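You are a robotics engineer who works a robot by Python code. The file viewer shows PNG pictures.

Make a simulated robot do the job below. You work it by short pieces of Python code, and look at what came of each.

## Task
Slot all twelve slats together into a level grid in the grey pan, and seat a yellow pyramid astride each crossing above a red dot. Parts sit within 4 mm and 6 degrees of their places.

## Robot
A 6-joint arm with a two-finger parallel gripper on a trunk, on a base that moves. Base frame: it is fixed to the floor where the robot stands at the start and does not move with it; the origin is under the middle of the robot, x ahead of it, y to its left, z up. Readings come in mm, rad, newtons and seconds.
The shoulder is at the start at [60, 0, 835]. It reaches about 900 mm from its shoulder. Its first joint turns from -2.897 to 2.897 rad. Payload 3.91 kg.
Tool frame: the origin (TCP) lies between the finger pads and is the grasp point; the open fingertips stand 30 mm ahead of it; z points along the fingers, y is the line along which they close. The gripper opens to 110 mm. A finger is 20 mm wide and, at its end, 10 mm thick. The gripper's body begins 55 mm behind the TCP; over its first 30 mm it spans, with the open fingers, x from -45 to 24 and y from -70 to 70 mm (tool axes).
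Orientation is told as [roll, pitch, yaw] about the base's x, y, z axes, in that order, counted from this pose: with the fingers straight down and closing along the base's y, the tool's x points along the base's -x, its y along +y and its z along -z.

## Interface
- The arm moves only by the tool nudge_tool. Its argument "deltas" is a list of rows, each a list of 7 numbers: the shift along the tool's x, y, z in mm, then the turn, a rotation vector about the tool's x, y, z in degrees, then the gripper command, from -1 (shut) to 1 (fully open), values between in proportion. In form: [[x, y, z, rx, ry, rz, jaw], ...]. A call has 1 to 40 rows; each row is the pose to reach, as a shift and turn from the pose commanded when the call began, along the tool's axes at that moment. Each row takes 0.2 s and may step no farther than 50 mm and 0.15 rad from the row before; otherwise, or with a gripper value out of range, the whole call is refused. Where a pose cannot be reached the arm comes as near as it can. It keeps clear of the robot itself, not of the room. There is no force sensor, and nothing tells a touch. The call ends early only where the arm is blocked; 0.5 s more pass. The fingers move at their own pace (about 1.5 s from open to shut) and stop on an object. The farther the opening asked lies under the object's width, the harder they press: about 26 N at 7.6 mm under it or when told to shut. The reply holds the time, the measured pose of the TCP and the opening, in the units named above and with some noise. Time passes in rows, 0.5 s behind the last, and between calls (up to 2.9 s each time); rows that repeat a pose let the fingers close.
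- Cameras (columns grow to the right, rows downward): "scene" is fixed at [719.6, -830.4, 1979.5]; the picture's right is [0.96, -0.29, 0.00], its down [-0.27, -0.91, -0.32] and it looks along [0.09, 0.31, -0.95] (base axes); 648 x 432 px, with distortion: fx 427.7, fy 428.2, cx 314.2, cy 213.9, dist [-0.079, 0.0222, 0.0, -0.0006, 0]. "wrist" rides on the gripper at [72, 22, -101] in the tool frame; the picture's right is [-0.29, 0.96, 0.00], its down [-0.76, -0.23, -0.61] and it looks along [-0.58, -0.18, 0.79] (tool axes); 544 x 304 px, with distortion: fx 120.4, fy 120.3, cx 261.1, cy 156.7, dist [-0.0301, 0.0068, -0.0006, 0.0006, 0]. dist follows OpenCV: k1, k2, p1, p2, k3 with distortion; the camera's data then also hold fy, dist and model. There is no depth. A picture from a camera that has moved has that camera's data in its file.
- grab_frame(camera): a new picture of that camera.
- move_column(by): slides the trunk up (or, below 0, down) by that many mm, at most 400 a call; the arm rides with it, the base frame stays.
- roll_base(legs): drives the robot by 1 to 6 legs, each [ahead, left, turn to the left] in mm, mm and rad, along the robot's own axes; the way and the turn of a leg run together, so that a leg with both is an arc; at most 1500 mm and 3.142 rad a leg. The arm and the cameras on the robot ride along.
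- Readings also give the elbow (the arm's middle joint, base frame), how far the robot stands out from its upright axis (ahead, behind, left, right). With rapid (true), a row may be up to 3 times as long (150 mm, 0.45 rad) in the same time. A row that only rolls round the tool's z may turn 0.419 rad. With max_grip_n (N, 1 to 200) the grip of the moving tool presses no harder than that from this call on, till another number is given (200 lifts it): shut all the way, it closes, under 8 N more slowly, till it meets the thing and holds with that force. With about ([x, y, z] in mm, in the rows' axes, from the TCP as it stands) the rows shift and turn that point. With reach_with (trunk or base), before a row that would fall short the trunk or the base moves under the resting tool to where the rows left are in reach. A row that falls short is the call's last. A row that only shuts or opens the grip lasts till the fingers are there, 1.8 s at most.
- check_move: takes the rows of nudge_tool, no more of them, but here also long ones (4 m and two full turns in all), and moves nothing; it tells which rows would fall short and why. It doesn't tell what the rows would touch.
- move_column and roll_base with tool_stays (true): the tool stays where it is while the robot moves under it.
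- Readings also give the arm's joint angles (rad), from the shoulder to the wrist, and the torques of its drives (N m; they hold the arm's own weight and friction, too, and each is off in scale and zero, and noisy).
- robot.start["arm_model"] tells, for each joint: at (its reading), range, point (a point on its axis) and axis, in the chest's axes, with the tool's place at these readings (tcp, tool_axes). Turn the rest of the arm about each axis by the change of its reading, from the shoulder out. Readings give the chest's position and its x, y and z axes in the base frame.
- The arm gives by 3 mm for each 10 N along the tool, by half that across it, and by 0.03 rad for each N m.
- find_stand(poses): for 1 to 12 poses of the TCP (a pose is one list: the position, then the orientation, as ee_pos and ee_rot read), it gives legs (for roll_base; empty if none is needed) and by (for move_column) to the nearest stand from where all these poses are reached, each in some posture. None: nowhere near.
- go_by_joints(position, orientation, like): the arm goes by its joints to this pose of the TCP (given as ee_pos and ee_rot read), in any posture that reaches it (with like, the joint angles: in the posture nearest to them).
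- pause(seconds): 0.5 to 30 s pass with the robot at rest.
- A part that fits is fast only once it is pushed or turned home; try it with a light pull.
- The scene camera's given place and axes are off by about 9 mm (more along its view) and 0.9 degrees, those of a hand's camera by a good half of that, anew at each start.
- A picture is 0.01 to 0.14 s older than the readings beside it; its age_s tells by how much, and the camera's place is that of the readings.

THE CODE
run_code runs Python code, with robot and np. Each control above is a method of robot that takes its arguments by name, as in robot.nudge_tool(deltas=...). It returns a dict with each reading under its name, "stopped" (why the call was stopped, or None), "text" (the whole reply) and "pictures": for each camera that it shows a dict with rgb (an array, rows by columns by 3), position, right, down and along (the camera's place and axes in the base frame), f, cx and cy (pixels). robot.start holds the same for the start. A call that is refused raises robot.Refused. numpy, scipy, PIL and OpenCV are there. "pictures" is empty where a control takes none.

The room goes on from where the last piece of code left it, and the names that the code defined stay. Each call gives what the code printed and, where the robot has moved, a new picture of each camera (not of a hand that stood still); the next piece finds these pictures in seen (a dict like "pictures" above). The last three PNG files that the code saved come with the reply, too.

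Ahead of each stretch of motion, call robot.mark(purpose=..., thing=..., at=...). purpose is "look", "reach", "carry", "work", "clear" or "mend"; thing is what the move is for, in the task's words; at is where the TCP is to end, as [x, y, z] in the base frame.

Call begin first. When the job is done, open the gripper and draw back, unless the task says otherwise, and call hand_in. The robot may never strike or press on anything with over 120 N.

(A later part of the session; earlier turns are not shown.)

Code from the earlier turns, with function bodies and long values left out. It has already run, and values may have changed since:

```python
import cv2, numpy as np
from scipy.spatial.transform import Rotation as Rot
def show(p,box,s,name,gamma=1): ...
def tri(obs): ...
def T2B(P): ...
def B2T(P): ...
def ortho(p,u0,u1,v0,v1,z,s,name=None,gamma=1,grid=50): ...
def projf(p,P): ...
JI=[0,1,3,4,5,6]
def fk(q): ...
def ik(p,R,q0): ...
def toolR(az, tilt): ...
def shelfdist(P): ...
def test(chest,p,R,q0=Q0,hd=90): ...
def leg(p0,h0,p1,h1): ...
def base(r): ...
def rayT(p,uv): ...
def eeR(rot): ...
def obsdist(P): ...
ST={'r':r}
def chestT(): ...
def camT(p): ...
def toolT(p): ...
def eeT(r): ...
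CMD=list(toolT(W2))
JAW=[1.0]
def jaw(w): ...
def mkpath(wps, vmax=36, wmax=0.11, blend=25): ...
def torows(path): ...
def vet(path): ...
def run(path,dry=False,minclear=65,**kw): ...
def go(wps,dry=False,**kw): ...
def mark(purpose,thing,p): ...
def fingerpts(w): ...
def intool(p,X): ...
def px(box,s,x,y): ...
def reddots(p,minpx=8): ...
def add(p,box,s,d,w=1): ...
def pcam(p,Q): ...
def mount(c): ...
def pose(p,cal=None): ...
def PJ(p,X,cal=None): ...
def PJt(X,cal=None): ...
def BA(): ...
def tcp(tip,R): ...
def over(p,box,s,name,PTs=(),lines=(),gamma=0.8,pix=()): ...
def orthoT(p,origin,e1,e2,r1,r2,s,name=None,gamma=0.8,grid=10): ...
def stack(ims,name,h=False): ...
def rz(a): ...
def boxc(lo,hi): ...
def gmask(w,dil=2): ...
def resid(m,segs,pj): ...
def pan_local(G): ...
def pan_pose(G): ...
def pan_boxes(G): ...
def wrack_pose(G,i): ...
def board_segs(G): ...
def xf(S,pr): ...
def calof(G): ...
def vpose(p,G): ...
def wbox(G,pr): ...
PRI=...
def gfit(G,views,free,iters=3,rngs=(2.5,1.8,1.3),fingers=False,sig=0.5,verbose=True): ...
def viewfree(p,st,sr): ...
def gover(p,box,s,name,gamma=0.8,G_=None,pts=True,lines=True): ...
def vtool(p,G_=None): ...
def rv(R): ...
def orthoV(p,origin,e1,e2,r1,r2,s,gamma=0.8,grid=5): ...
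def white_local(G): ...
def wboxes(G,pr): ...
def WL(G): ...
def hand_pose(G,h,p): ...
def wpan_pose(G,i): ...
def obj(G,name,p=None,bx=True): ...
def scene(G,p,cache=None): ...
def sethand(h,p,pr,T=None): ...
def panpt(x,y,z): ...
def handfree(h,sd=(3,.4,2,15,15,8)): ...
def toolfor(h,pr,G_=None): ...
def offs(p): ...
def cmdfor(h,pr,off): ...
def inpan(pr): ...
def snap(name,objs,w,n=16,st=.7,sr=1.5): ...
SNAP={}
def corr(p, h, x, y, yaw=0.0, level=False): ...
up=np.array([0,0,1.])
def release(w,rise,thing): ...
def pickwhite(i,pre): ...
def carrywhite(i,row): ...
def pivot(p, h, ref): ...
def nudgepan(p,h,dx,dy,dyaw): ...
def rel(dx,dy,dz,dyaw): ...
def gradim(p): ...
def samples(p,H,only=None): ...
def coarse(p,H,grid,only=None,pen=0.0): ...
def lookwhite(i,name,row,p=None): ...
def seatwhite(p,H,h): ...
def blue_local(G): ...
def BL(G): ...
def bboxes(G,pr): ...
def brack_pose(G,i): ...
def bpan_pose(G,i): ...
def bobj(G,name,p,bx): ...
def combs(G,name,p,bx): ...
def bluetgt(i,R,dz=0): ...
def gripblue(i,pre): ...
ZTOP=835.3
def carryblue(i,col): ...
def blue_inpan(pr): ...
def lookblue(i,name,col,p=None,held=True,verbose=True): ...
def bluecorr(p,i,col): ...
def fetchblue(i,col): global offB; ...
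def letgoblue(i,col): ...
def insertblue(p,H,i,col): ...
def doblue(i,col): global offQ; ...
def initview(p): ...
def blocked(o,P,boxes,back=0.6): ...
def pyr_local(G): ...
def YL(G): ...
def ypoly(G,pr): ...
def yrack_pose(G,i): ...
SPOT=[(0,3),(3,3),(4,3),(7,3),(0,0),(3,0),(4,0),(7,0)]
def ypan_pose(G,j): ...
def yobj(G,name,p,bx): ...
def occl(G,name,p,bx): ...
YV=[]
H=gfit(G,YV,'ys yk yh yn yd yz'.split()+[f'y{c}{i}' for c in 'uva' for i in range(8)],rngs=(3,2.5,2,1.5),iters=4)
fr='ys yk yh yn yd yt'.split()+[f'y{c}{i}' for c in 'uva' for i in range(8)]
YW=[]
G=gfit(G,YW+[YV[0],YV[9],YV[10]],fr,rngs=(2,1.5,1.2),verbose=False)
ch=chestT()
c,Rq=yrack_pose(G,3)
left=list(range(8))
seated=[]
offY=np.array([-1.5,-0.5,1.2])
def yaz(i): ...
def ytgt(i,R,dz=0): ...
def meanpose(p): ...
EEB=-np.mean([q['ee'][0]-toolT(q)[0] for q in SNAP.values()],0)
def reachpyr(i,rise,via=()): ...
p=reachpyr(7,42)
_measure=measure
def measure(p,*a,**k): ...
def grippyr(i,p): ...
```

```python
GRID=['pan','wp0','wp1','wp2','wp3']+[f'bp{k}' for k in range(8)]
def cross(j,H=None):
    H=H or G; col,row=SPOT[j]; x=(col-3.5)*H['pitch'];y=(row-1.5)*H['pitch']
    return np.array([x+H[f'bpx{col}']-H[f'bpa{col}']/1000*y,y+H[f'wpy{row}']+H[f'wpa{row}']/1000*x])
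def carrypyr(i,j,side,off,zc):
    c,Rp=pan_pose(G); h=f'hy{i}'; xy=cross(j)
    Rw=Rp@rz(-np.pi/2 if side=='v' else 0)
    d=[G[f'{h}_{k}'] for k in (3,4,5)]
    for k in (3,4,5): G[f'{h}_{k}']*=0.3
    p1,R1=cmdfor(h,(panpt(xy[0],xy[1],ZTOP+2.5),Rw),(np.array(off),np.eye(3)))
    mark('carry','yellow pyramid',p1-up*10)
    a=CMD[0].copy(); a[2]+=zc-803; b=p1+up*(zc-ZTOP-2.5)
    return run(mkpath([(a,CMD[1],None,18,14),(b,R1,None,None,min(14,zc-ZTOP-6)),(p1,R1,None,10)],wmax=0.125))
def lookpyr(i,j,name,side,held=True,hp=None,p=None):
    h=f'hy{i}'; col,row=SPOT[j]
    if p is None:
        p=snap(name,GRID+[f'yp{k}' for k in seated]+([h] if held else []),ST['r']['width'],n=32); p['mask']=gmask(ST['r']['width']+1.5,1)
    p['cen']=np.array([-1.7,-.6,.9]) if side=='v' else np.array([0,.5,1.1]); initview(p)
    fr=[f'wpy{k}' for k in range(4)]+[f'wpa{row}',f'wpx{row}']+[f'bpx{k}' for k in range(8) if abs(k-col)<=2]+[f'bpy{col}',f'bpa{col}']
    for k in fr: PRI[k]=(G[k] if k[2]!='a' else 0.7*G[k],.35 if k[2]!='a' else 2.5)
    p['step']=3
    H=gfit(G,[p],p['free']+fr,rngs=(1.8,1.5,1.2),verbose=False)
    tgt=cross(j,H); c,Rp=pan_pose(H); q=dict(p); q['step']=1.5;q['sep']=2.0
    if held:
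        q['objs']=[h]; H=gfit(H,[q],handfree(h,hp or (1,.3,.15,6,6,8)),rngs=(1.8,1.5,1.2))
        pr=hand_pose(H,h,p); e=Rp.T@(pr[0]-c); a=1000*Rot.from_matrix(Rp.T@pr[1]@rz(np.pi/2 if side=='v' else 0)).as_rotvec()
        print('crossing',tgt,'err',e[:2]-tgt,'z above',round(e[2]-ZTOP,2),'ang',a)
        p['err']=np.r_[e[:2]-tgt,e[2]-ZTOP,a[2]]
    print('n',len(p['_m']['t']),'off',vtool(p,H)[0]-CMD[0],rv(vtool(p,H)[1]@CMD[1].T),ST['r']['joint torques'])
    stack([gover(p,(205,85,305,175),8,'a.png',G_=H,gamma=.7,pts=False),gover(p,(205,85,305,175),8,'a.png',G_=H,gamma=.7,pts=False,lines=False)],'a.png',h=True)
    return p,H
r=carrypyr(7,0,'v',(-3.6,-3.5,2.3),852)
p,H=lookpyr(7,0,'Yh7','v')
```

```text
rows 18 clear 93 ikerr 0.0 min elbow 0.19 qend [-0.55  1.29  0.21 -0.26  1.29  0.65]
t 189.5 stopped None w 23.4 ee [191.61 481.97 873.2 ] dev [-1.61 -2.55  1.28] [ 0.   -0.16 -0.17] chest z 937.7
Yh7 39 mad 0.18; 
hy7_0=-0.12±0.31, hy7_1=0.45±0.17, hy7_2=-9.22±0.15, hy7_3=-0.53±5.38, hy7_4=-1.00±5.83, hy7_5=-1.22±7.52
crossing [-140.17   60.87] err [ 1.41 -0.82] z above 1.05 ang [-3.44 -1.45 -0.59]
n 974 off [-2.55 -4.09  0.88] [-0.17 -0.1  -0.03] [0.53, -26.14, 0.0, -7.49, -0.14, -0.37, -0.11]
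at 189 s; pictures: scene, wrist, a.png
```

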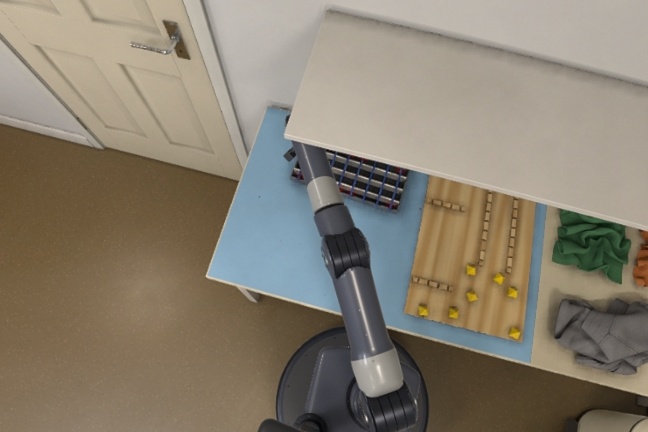

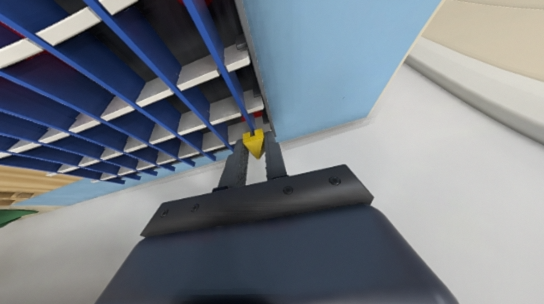

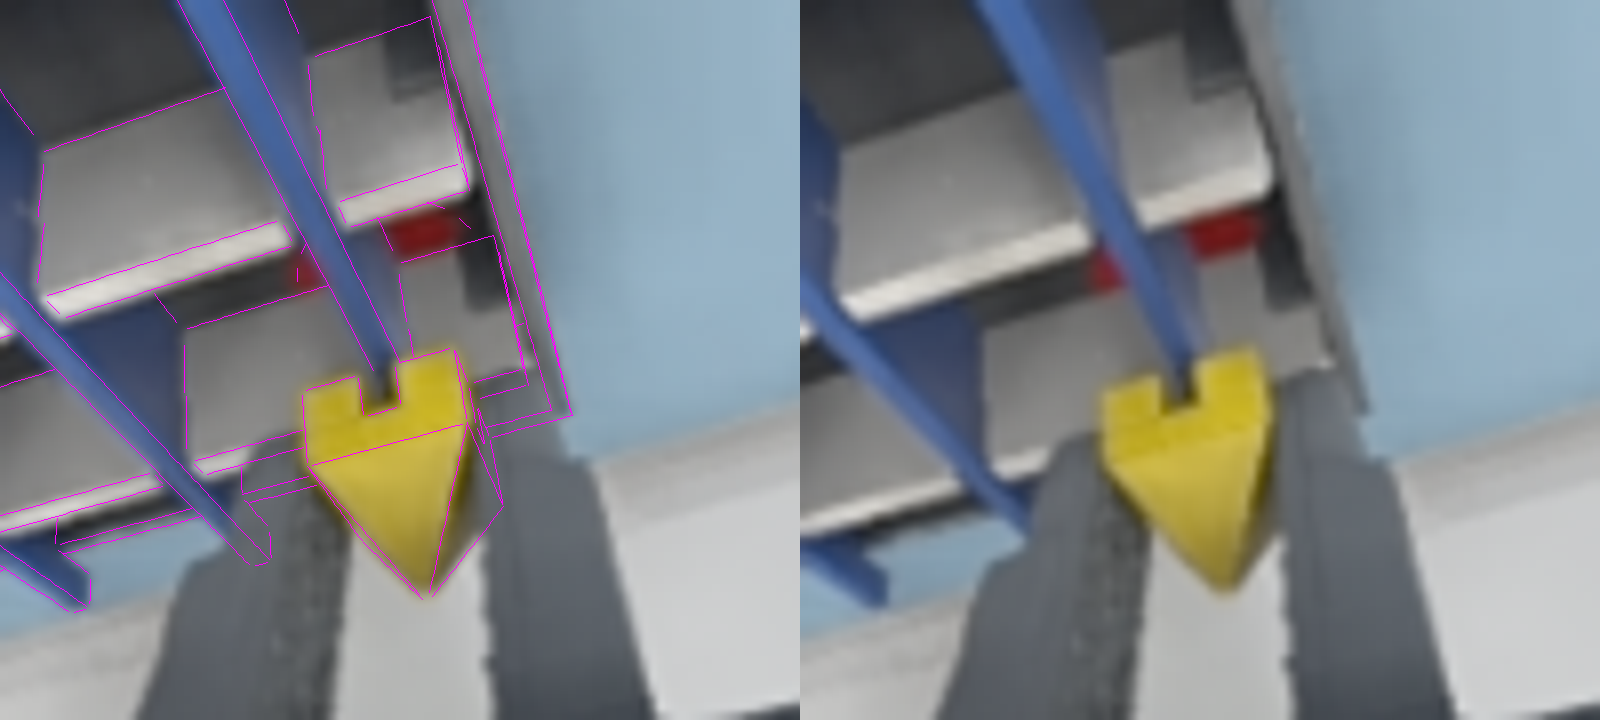

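```python
def enterpyr(p,H,i,j,side,bias=(0,0)):
    G.update(H); e=p['err']; h=f'hy{i}'
    p1,R1=nudgepan(p,h,-e[0]+bias[0],-e[1]+bias[1],0); d=e[2]+4.2; tq=ST['r']['joint torques'][1]
    rows=[0,0.3*max(e[2],0)] if np.hypot(*e[:2])>0.5 else [0.3*max(e[2],0)]
    r=run([(p1-up*x,R1,JAW[0]) for x in rows+[e[2]+.5,e[2]+2.5,d]])
    p2,H=lookpyr(i,j,f'Yi{i}',side); print('torque change',round(r['joint torques'][1]-tq,2))
    return p2,H
p2,H=enterpyr(p,H,7,0,'v')
```

```text
rows 5 clear 155 ikerr 0.0 min elbow 0.20 qend [-0.55  1.3   0.22 -0.26  1.27  0.65]
t 190.6 stopped None w 23.4 ee [190.41 483.7  869.2 ] dev [-1.46 -1.75  2.53] [ 0.   -0.16 -0.17] chest z 937.6
Yi7 40 mad 0.18; 
hy7_0=-0.13±0.30, hy7_1=0.47±0.17, hy7_2=-9.22±0.14, hy7_3=-0.76±5.37, hy7_4=-1.44±5.83, hy7_5=-1.83±7.49
crossing [-140.22   61.02] err [-0.25  0.88] z above -1.68 ang [-2.82 -0.82 -0.54]
n 872 off [-2.78 -3.09  3.37] [-0.11 -0.08  0.01] [0.4, -25.8, -0.03, -7.81, -0.21, -0.37, -0.04]
torque change 0.34
at 191 s; pictures: scene, wrist, a.png
```

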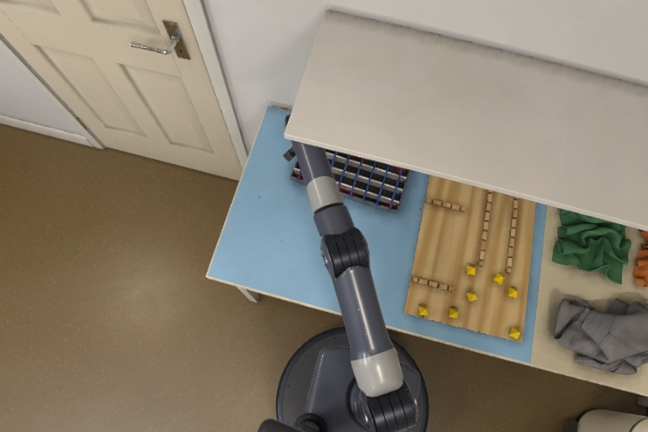

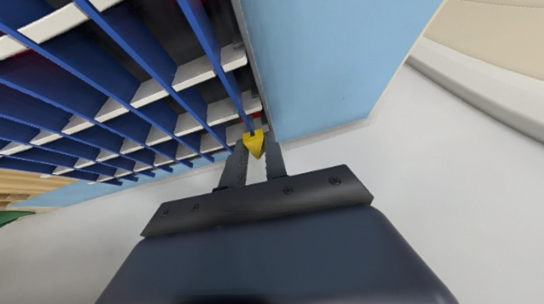

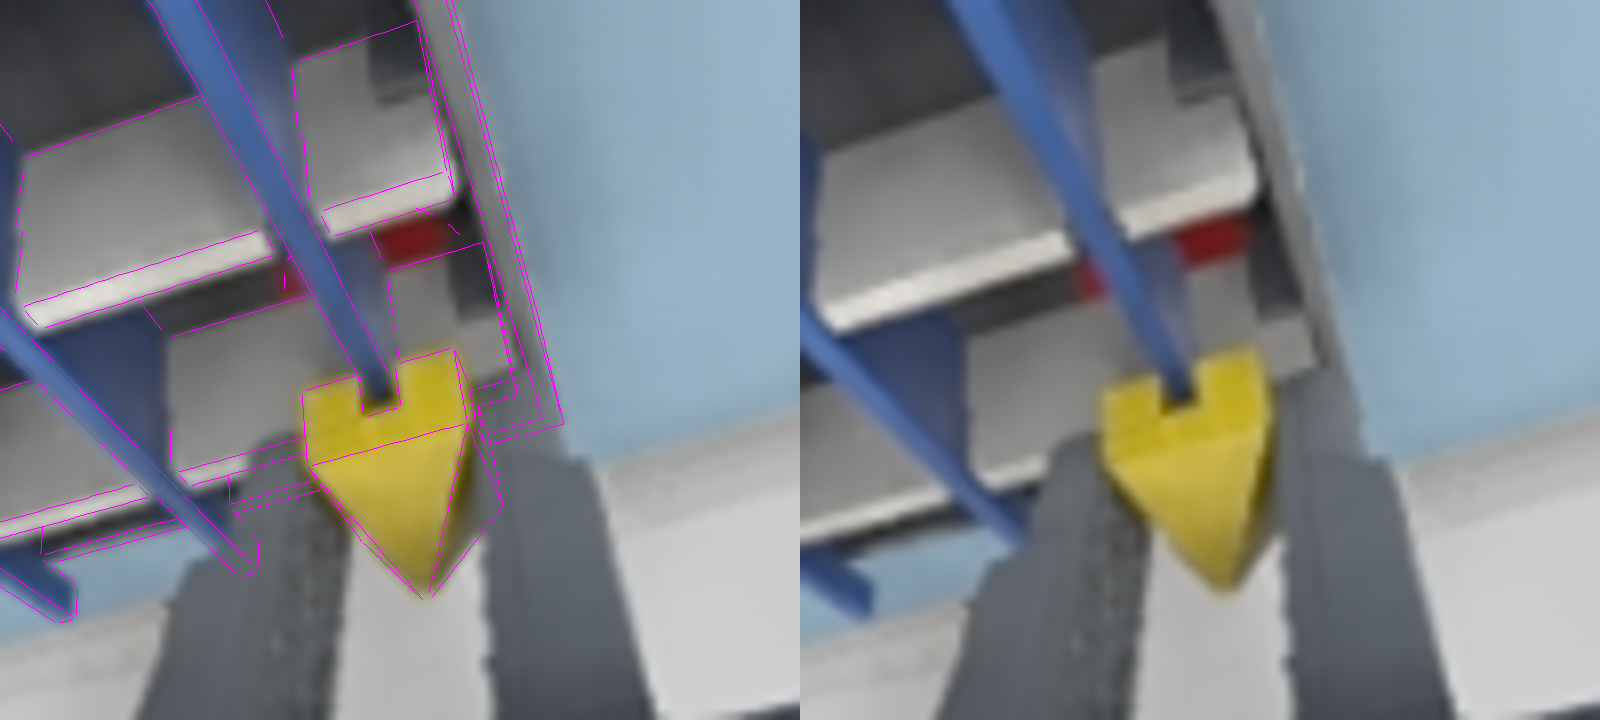

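```python
p0,R0_=CMD[0].copy(),CMD[1].copy(); c,Rp=pan_pose(G)
r=run([(p0-up*x-Rp[:,1]*0.3*f,R0_,JAW[0]) for x,f in ((1.8,.5),(4.3,1),(5.8,1))])
p3,H=lookpyr(7,0,'Yj7','v')
gover(p3,(0,0,400,200),4,'b.png',G_=H,gamma=.7)
```

```text
rows 3 clear 162 ikerr 0.0 min elbow 0.22 qend [-0.55  1.3   0.23 -0.26  1.26  0.66]
t 191.5 stopped None w 23.4 ee [190.63 484.67 865.7 ] dev [-1.21 -0.49  4.83] [ 0.12 -0.16 -0.06] chest z 937.8
Yj7 40 mad 0.17; 
hy7_0=-0.28±0.31, hy7_1=0.51±0.17, hy7_2=-9.22±0.14, hy7_3=-0.68±5.35, hy7_4=-0.71±5.82, hy7_5=-1.31±7.49
crossing [-140.35   61.08] err [-0.57  0.74] z above -4.95 ang [2.44 0.7  0.64]
n 915 off [-3.2  -3.15  5.85] [ 0.15 -0.01  0.05] [0.45, -20.68, -0.06, -5.17, 0.18, 0.32, -0.03]
at 191 s; pictures: scene, wrist, a.png, b.png
```

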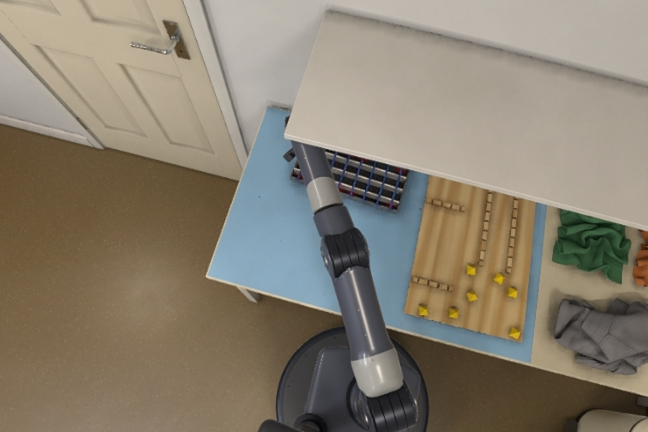

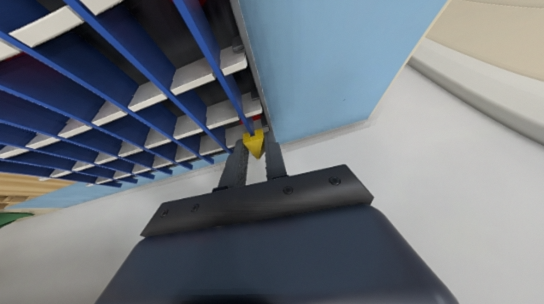

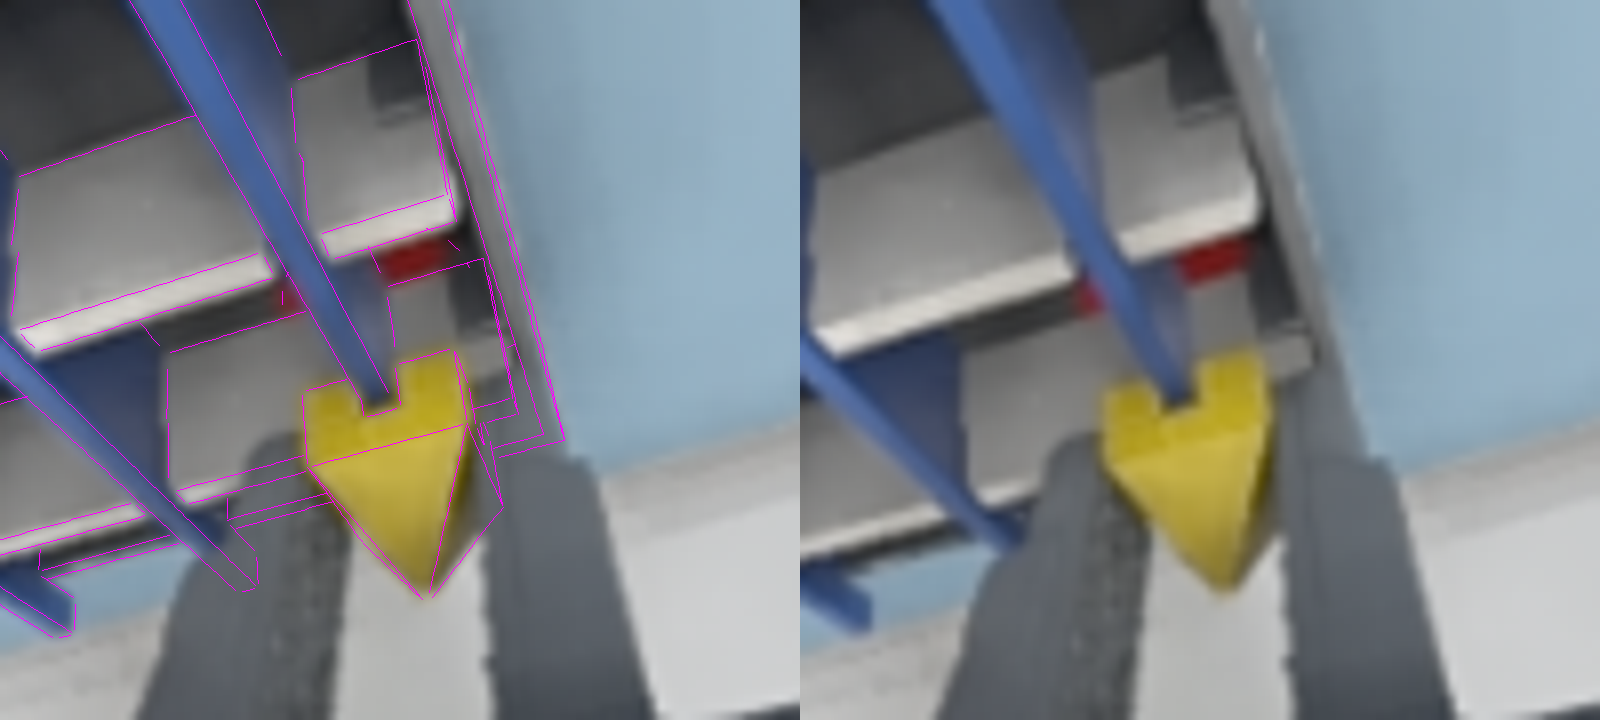

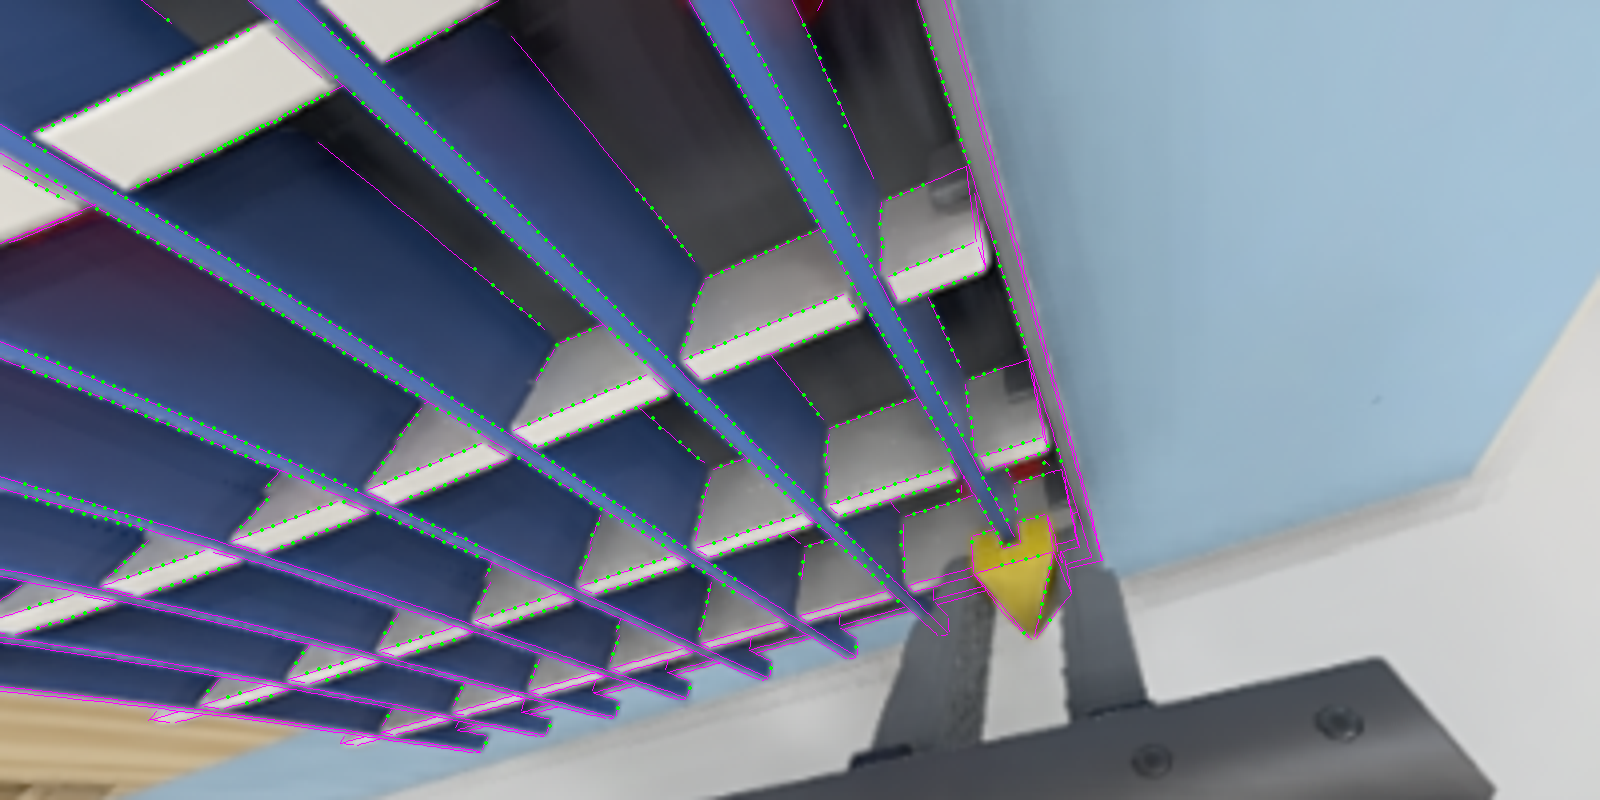

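```python
mark('clear','yellow pyramid',CMD[0])
r=run([(CMD[0].copy(),CMD[1].copy(),jaw(30))]); print(r['joint torques'])
def seatfit(p,j,H):
    q=dict(p); q['step']=1.5;q['sep']=2.0; q['objs']=[f'yp{j}']+['ocbp%d'%SPOT[j][0],'ocwp%d'%SPOT[j][1]]
    xy=cross(j,H); col,row=SPOT[j]; H=dict(H)
    H[f'ypx{j}']=xy[0]-(col-3.5)*H['pitch'];H[f'ypy{j}']=xy[1]-(row-1.5)*H['pitch'];H[f'ypz{j}']=0
    for c_,s_ in zip('xyzarp',(.6,.5,4,30,20,20)): PRI[f'yp{c_}{j}']=(H[f'yp{c_}{j}'],s_)
    H=coarse(q,H,{f'ypz{j}':np.arange(-1,9,1.)},only=[f'yp{j}'])
    return gfit(H,[q],[f'yp{c_}{j}' for c_ in 'xyzarp'],rngs=(1.8,1.5,1.2))
p4,H=lookpyr(7,0,'Yk7','v',held=False)
H=seatfit(p4,0,H); p4['objs']=p4['objs']+['yp0']
stack([gover(p4,(205,85,305,175),8,'a.png',G_=H,gamma=.7,pts=False),gover(p4,(205,85,305,175),8,'a.png',G_=H,gamma=.7,pts=False,lines=False)],'a.png',h=True)
```

```text
rows 1 clear 166 ikerr 0.0 min elbow 0.23 qend [-0.55  1.3   0.23 -0.26  1.26  0.66]
t 192.0 stopped None w 29.8 ee [190.42 482.18 866.7 ] dev [-1.43 -2.98  5.83] [ 0.47 -0.09  0.05] chest z 937.7
[1.12, -21.23, -0.11, -4.89, 0.04, 0.27, -0.02]
n 879 off [-3.48 -3.36  4.95] [ 0.21 -0.07  0.09] [1.12, -21.23, -0.11, -4.89, 0.04, 0.27, -0.02]
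Yk7 43 mad 0.27; 
ypx0=1.09±0.28, ypy0=0.57±0.46, ypz0=-0.20±0.45, ypa0=-15.13±17.03, ypr0=-0.44±15.98, ypp0=5.03±12.80
at 192 s; pictures: scene, wrist, a.png
```

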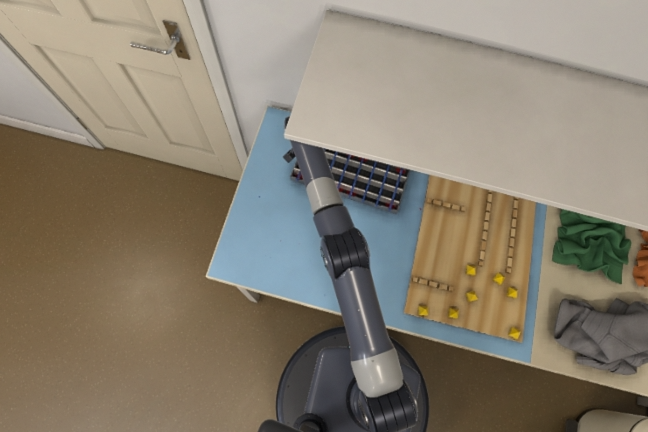

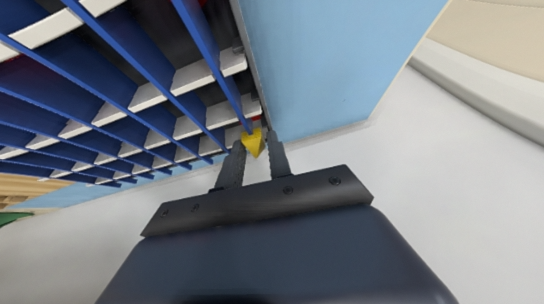

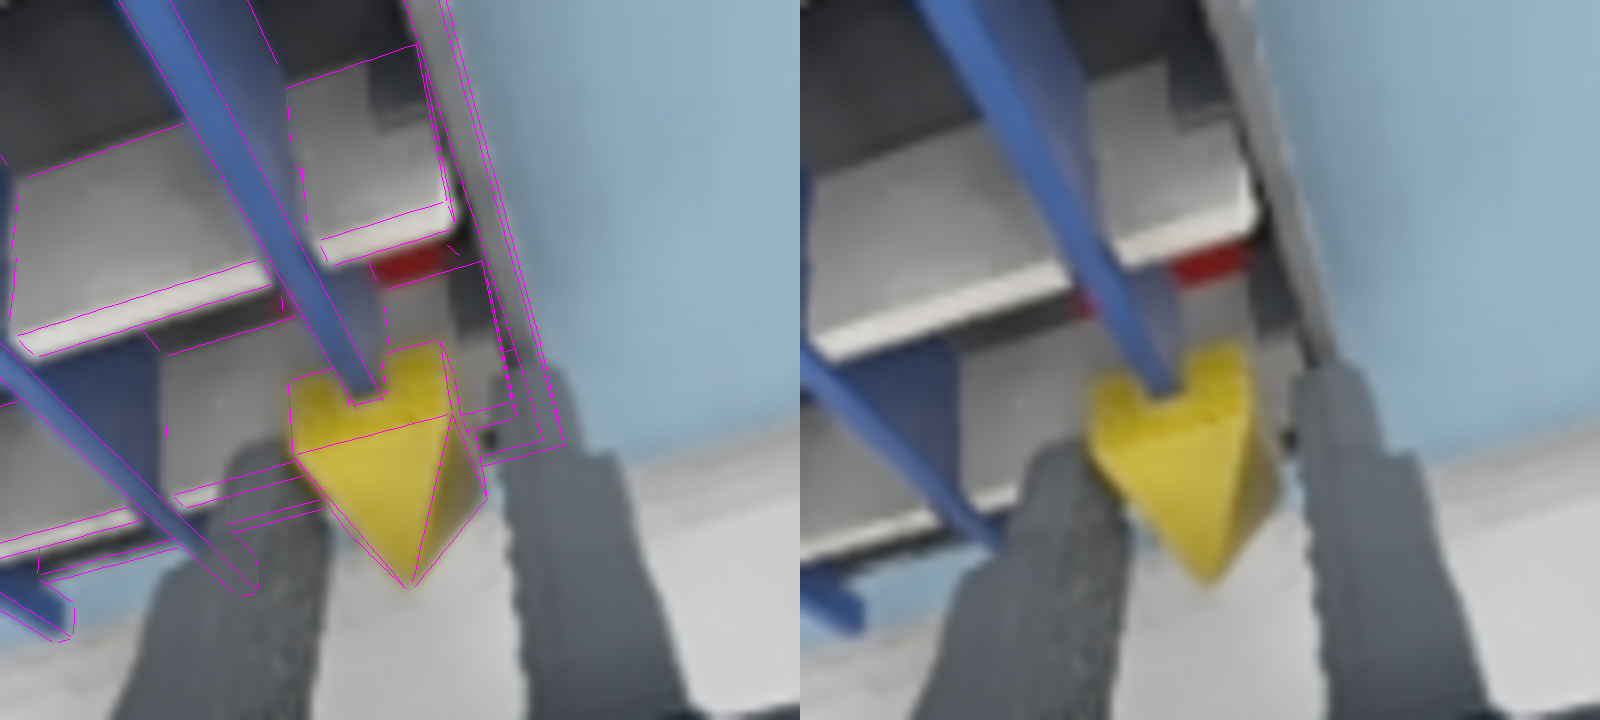

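```python
G.update(H); seated.append(0); left.remove(7)
def ytgt(i,R,dz=0): return tcp((G[f'yu{i}'],G[f'yv{i}'],G['yz']+10.6+dz),R)
def reachpyr(i,back=0.46):
    mark('clear','yellow pyramid',CMD[0]+up*40)
    R=toolR(yaz(i),25); t=ytgt(i,R)-offY
    w0=(JAW[0]+1)*55; hx=CMD[1][:,0]*[1,1,0]; hx/=np.linalg.norm(hx)
    a=CMD[0]+up*44+hx*44*back
    top=t.copy(); top[2]=a[2]-10
    mark('reach','yellow pyramid',t)
    r=run(mkpath([(a,CMD[1],w0,18,12),(top,R,36,None,20),(t+up*32,R,36,16)],wmax=0.125))
    p=snap(f'Ya{i}',[f'yr{i}']+[f'ocyr{k}' for k in left if k!=i],36); meanpose(p); p['step']=1.5; p['sep']=2.0
    G.update(coarse(p,G,{f'yu{i}':np.arange(-3,3.1,1),f'yv{i}':np.arange(-3,3.1,1),f'ya{i}':np.arange(-120,121,40)},only=[f'yr{i}']))
    ks=[f'yu{i}',f'yv{i}',f'ya{i}']
    for k,s_ in zip(ks,(2,2,100)): PRI[k]=(G[k],s_)
    G.update(gfit(G,[p],p['free']+ks,rngs=(2,1.5,1.2)))
    print('az',yaz(i),'off',offs(p)[0],rv(offs(p)[1]))
    gover(p,(200,80,300,170),7,'b.png',gamma=.7)
    return p
p=reachpyr(6)
```

```text
rows 22 clear 96 ikerr 0.0 min elbow 0.25 qend [ 0.57  0.38  1.85  0.46  0.6  -0.99]
t 197.4 stopped None w 35.4 ee [721.66 204.37 874.4 ] dev [-1.13  0.52  2.91] [-0.08 -0.01  0.06] chest z 936.6
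Ya6 50 mad 0.26; 
Ya6_0=0.42±0.49, Ya6_1=0.88±0.49, Ya6_2=0.55±0.45, Ya6_3=-0.02±1.47, Ya6_4=0.09±1.49, Ya6_5=-0.03±1.49, yu6=718.97±0.56, yv6=216.42±0.71, ya6=66.73±17.31
az -86.17641417186654 off [-1.42  0.33  2.15] [-0.11 -0.08  0.1 ]
at 197 s; pictures: scene, wrist, b.png
```

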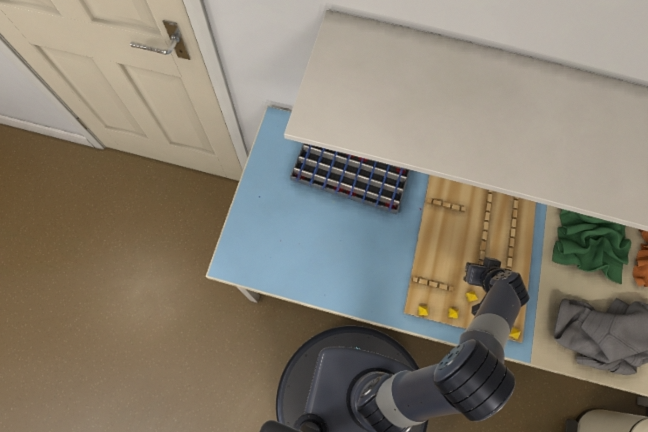

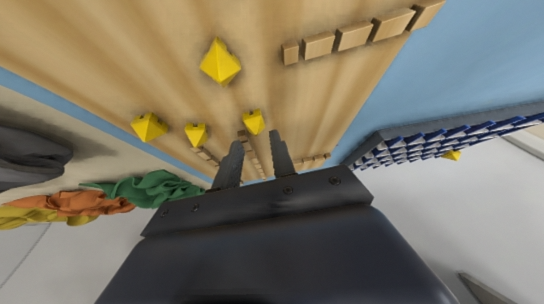

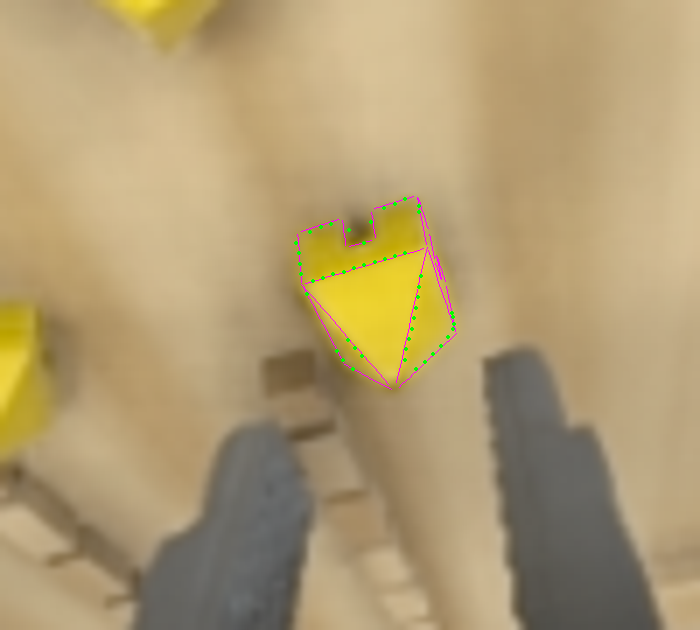

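```python
q=grippyr(6,p)
assert 22.5<ST['r']['width']<24.5
r=carrypyr(6,1,'v',(-2.7,-2.6,1.6),852)
p,H=lookpyr(6,1,'Yh6','v')
```

```text
rows 5 clear 209 ikerr 0.0 min elbow 1.86 qend [ 0.56  0.45  1.89  0.53  0.51 -1.05]
t 199.1 stopped None w 23.4 ee [719.93 201.29 840.9 ] dev [-1.31 -2.15  2.66] [-0.13 -0.01 -0.23] chest z 936.6
Yg6 36 mad 0.24; 
Yg6_0=-0.93±0.48, Yg6_1=-0.68±0.48, Yg6_2=-0.24±0.43, Yg6_3=-0.16±1.46, Yg6_4=0.12±1.49, Yg6_5=0.11±1.49, yu6=720.07±0.56, yv6=217.14±0.77, ya6=71.08±24.23
hand [ -1.97   0.32 -10.59   0.95   1.16   8.79] off [-0.54 -0.89  2.46]
rows 19 clear 99 ikerr 0.0 min elbow 0.75 qend [-0.39  1.01  0.76 -0.23  0.99  0.56]
t 204.1 stopped None w 23.6 ee [309.31 470.62 875.2 ] dev [-2.47 -1.9   1.22] [-0.07 -0.12  0.06] chest z 937.6
Yh6 38 mad 0.19; 
hy6_0=-2.08±0.31, hy6_1=0.39±0.18, hy6_2=-10.57±0.15, hy6_3=0.12±5.46, hy6_4=0.07±5.85, hy6_5=2.21±7.54
crossing [-19.33  60.49] err [-1.53 -0.74] z above 2.69 ang [-4.61 -2.01  2.48]
n 1397 off [-3.65 -2.92  1.84] [-0.26 -0.11  0.17] [0.53, -23.23, -0.07, -7.42, -0.11, -0.32, -0.06]
at 204 s; pictures: scene, wrist, a.png
```

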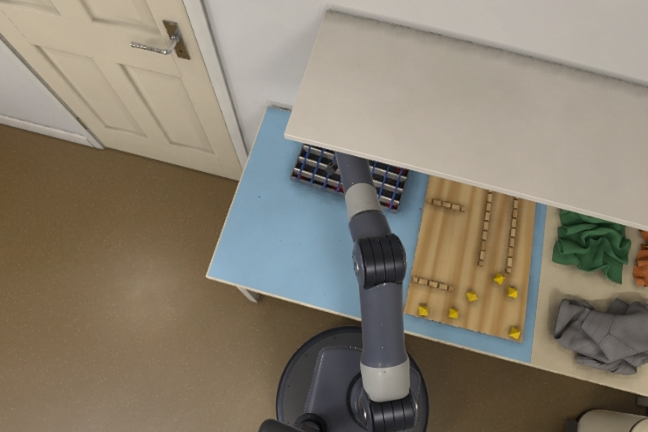

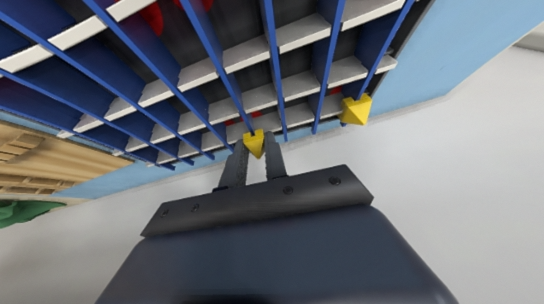

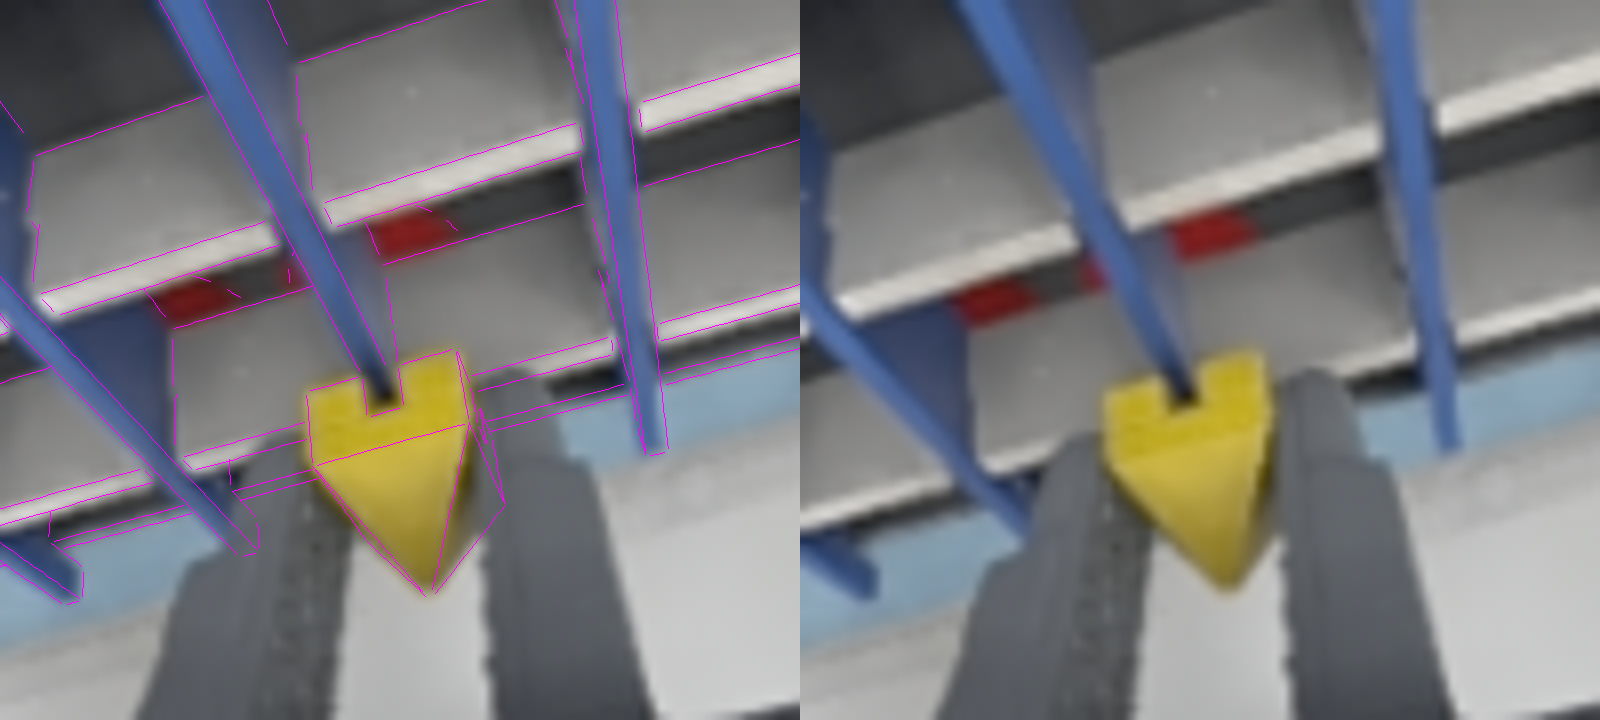

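```python
def enterpyr(p,H,i,j,side,bias=(0,0),depth=5.3):
    G.update(H); e=p['err']; h=f'hy{i}'
    p1,R1=nudgepan(p,h,-e[0]+bias[0],-e[1]+bias[1],0); d=e[2]+depth; tq=ST['r']['joint torques'][1]
    rows=[0.1*max(e[2],0),0.45*max(e[2],0)] if np.hypot(*e[:2])>0.5 else [0.4*max(e[2],0)]
    r=run([(p1-up*x,R1,JAW[0]) for x in rows+[e[2]+.6,e[2]+3.2,d]])
    p2,H=lookpyr(i,j,f'Yi{i}',side); p2['dtq']=r['joint torques'][1]-tq; print('torque change',round(p2['dtq'],2))
    return p2,H
def droppyr(i,j,side):
    mark('clear','yellow pyramid',CMD[0])
    r=run([(CMD[0].copy(),CMD[1].copy(),jaw(31))])
    p4,H=lookpyr(i,j,f'Yk{i}',side,held=False)
    H=seatfit(p4,j,H); p4['objs']=p4['objs']+[f'yp{j}']
    stack([gover(p4,(205,85,305,175),7,'c.png',G_=H,gamma=.7,pts=False),gover(p4,(205,85,305,175),7,'c.png',G_=H,gamma=.7,pts=False,lines=False)],'c.png',h=True)
    assert abs(H[f'ypz{j}'])<1.6
    G.update(H); seated.append(j); left.remove(i)
p2,H=enterpyr(p,H,6,1,'v',(-.35,-.3))
if p2['dtq']<1.8 and p2['err'][2]<-3: G.update(H); droppyr(6,1,'v')
```

```text
rows 5 clear 119 ikerr 0.0 min elbow 0.76 qend [-0.39  1.02  0.77 -0.23  0.97  0.56]
t 205.3 stopped None w 23.6 ee [311.54 471.78 870.8 ] dev [-1.46 -1.09  4.81] [0.18 0.07 0.16] chest z 937.7
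Yi6 38 mad 0.22; 
hy6_0=-2.12±0.31, hy6_1=0.43±0.18, hy6_2=-10.56±0.15, hy6_3=-0.03±5.45, hy6_4=0.10±5.84, hy6_5=1.58±7.53
crossing [-19.09  60.65] err [ 0.57 -0.29] z above -0.79 ang [1.38 1.31 1.92]
n 1389 off [-2.41 -3.1   6.25] [0.1  0.05 0.17] [0.61, -17.81, -0.16, -5.08, -0.01, -0.05, -0.02]
torque change 5.42
at 205 s; pictures: scene, wrist, a.png
```

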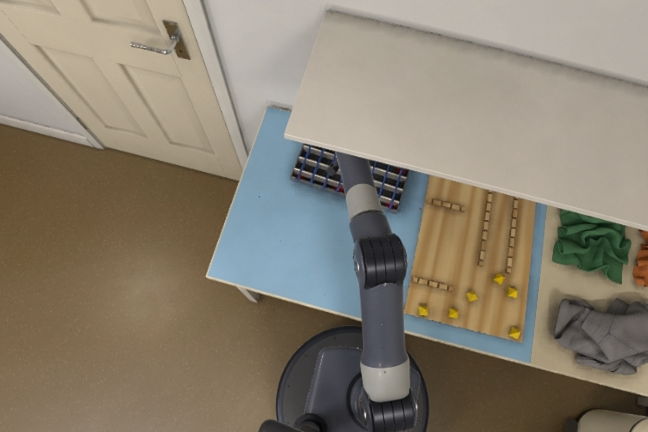

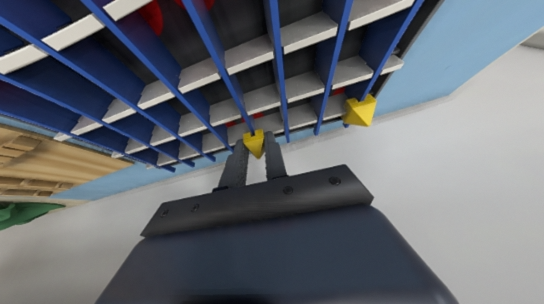

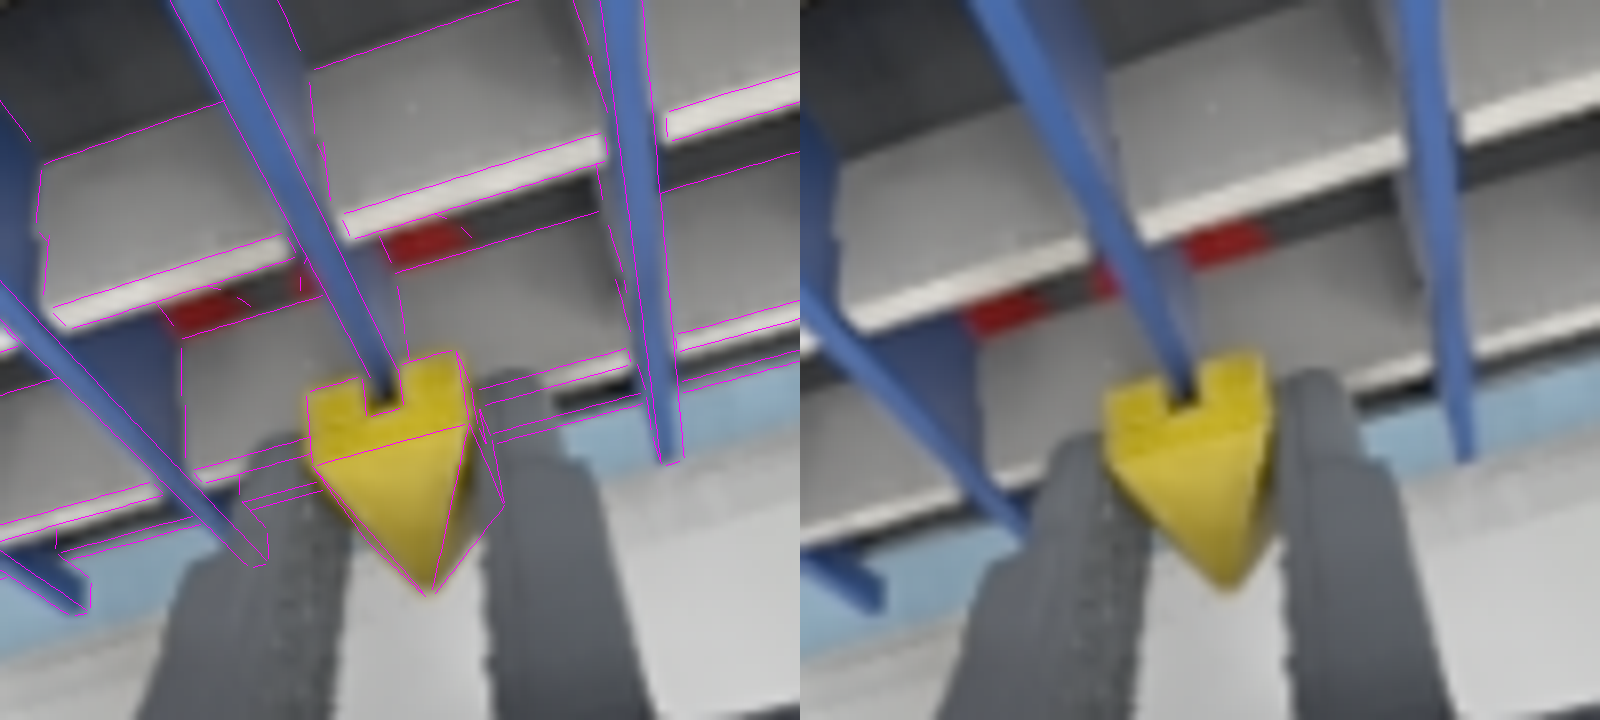

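```python
G.update(H)
def slide(steps):
    c,Rp=pan_pose(G); p0,R0_=CMD[0].copy(),CMD[1].copy()
    mark('work','yellow pyramid',p0+Rp@np.array(steps[-1],float))
    return run([(p0+Rp@np.array(s,float),R0_,JAW[0]) for s in steps])
r=slide([(-.1,.2,2),(-.3,.7,3),(-.4,1.3,3),(-.4,1.7,2.5),(-.35,1.3,1),(-.35,1.0,-.7)])
p3,H=lookpyr(6,1,'Yj6','v')
```

```text
rows 6 clear 122 ikerr 0.0 min elbow 0.76 qend [-0.39  1.02  0.76 -0.23  0.97  0.56]
t 206.9 stopped None w 23.6 ee [310.31 471.48 867.1 ] dev [-2.41 -2.41  1.81] [ 0.04 -0.23  0.01] chest z 937.5
Yj6 39 mad 0.18; 
hy6_0=-2.13±0.30, hy6_1=0.48±0.18, hy6_2=-10.56±0.15, hy6_3=0.52±5.42, hy6_4=0.43±5.82, hy6_5=1.55±7.53
crossing [-18.92  60.74] err [0.27 0.52] z above -5.71 ang [-1.96 -1.16  1.65]
n 1401 off [-2.32 -3.07  2.08] [-0.12 -0.04  0.16] [0.04, -22.73, -0.12, -7.75, -0.19, -0.24, -0.01]
at 207 s; pictures: scene, wrist, a.png
```

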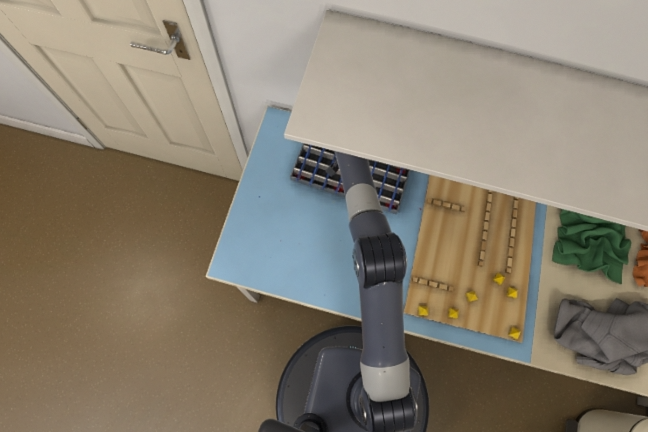

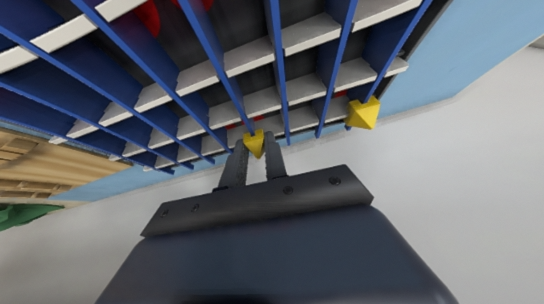

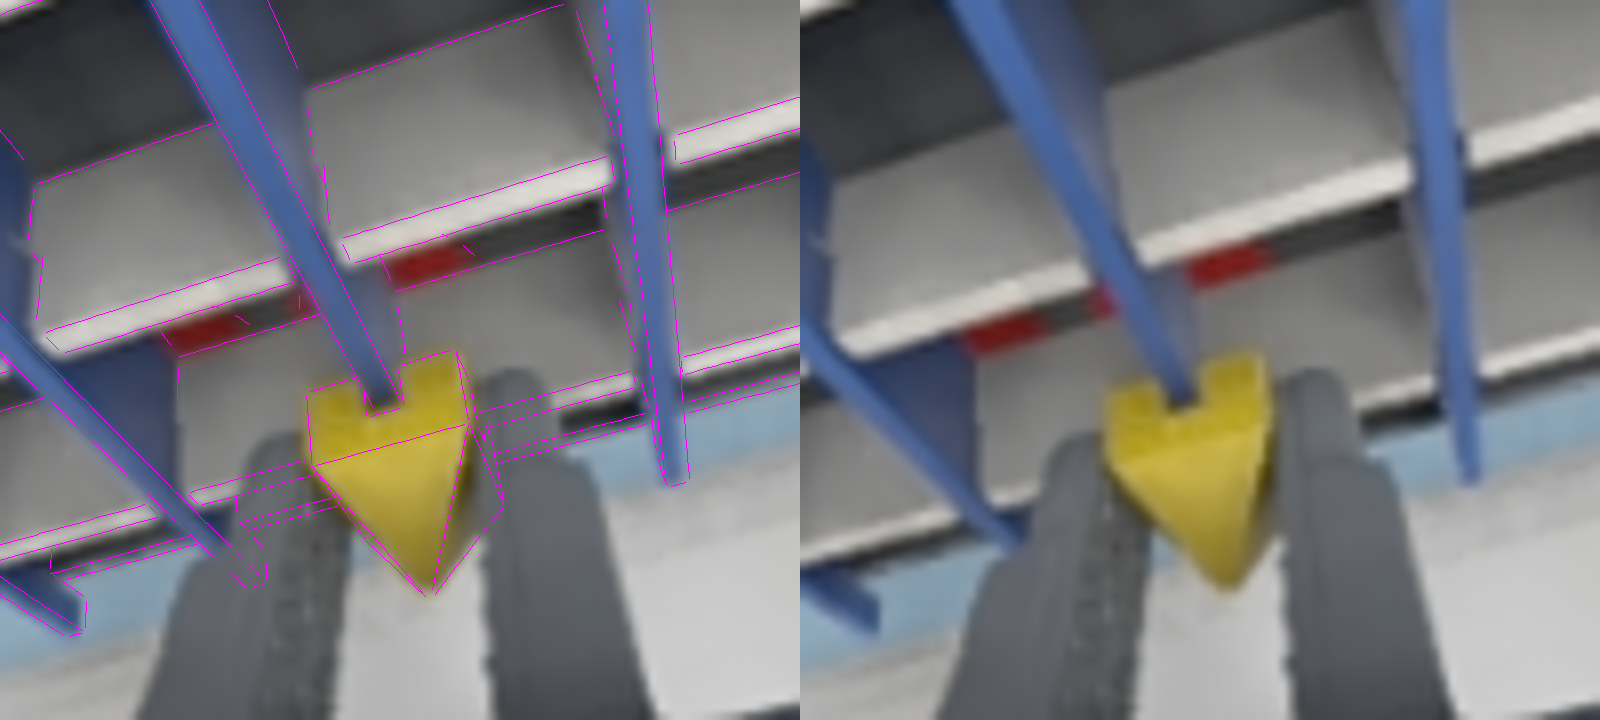

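```python
G.update(H); droppyr(6,1,'v')
G['yz']=803.75
def ytgt(i,R,dz=0): return tcp((G[f'yu{i}'],G[f'yv{i}'],G['yz']+10.0+dz),R)
p=reachpyr(3)
```

```text
rows 1 clear 124 ikerr 0.0 min elbow 0.77 qend [-0.39  1.02  0.77 -0.23  0.97  0.56]
t 207.7 stopped None w 31.3 ee [310.68 471.83 866.9 ] dev [-2.04 -2.06  1.61] [-0.08 -0.32 -0.03] chest z 937.6
n 1441 off [-2.49 -2.81  1.65] [-0.2  -0.11  0.16] [0.36, -23.15, -0.12, -7.35, -0.11, -0.33, -0.06]
Yk6 47 mad 0.21; 
ypx1=1.21±0.28, ypy1=0.80±0.45, ypz1=-0.52±0.46, ypa1=-21.46±19.74, ypr1=2.08±16.02, ypp1=1.99±12.61
rows 21 clear 88 ikerr 0.0 min elbow 0.78 qend [ 0.79  0.35  1.9   0.57  0.85 -1.66]
t 212.9 stopped None w 36.4 ee [741.36 132.26 873.3 ] dev [ 1.07 -1.18  1.56] [0.11 0.   0.06] chest z 937.5
Ya3 42 mad 0.28; 
Ya3_0=0.09±0.49, Ya3_1=0.20±0.49, Ya3_2=-0.14±0.46, Ya3_3=0.06±1.47, Ya3_4=-0.11±1.49, Ya3_5=-0.03±1.49, yu3=732.37±0.59, yv3=144.06±0.72, ya3=525.74±22.30
az -59.87745661020364 off [ 1.14 -0.63  1.7 ] [ 0.23 -0.05  0.08]
at 213 s; pictures: scene, wrist, a.png, c.png, b.png
```

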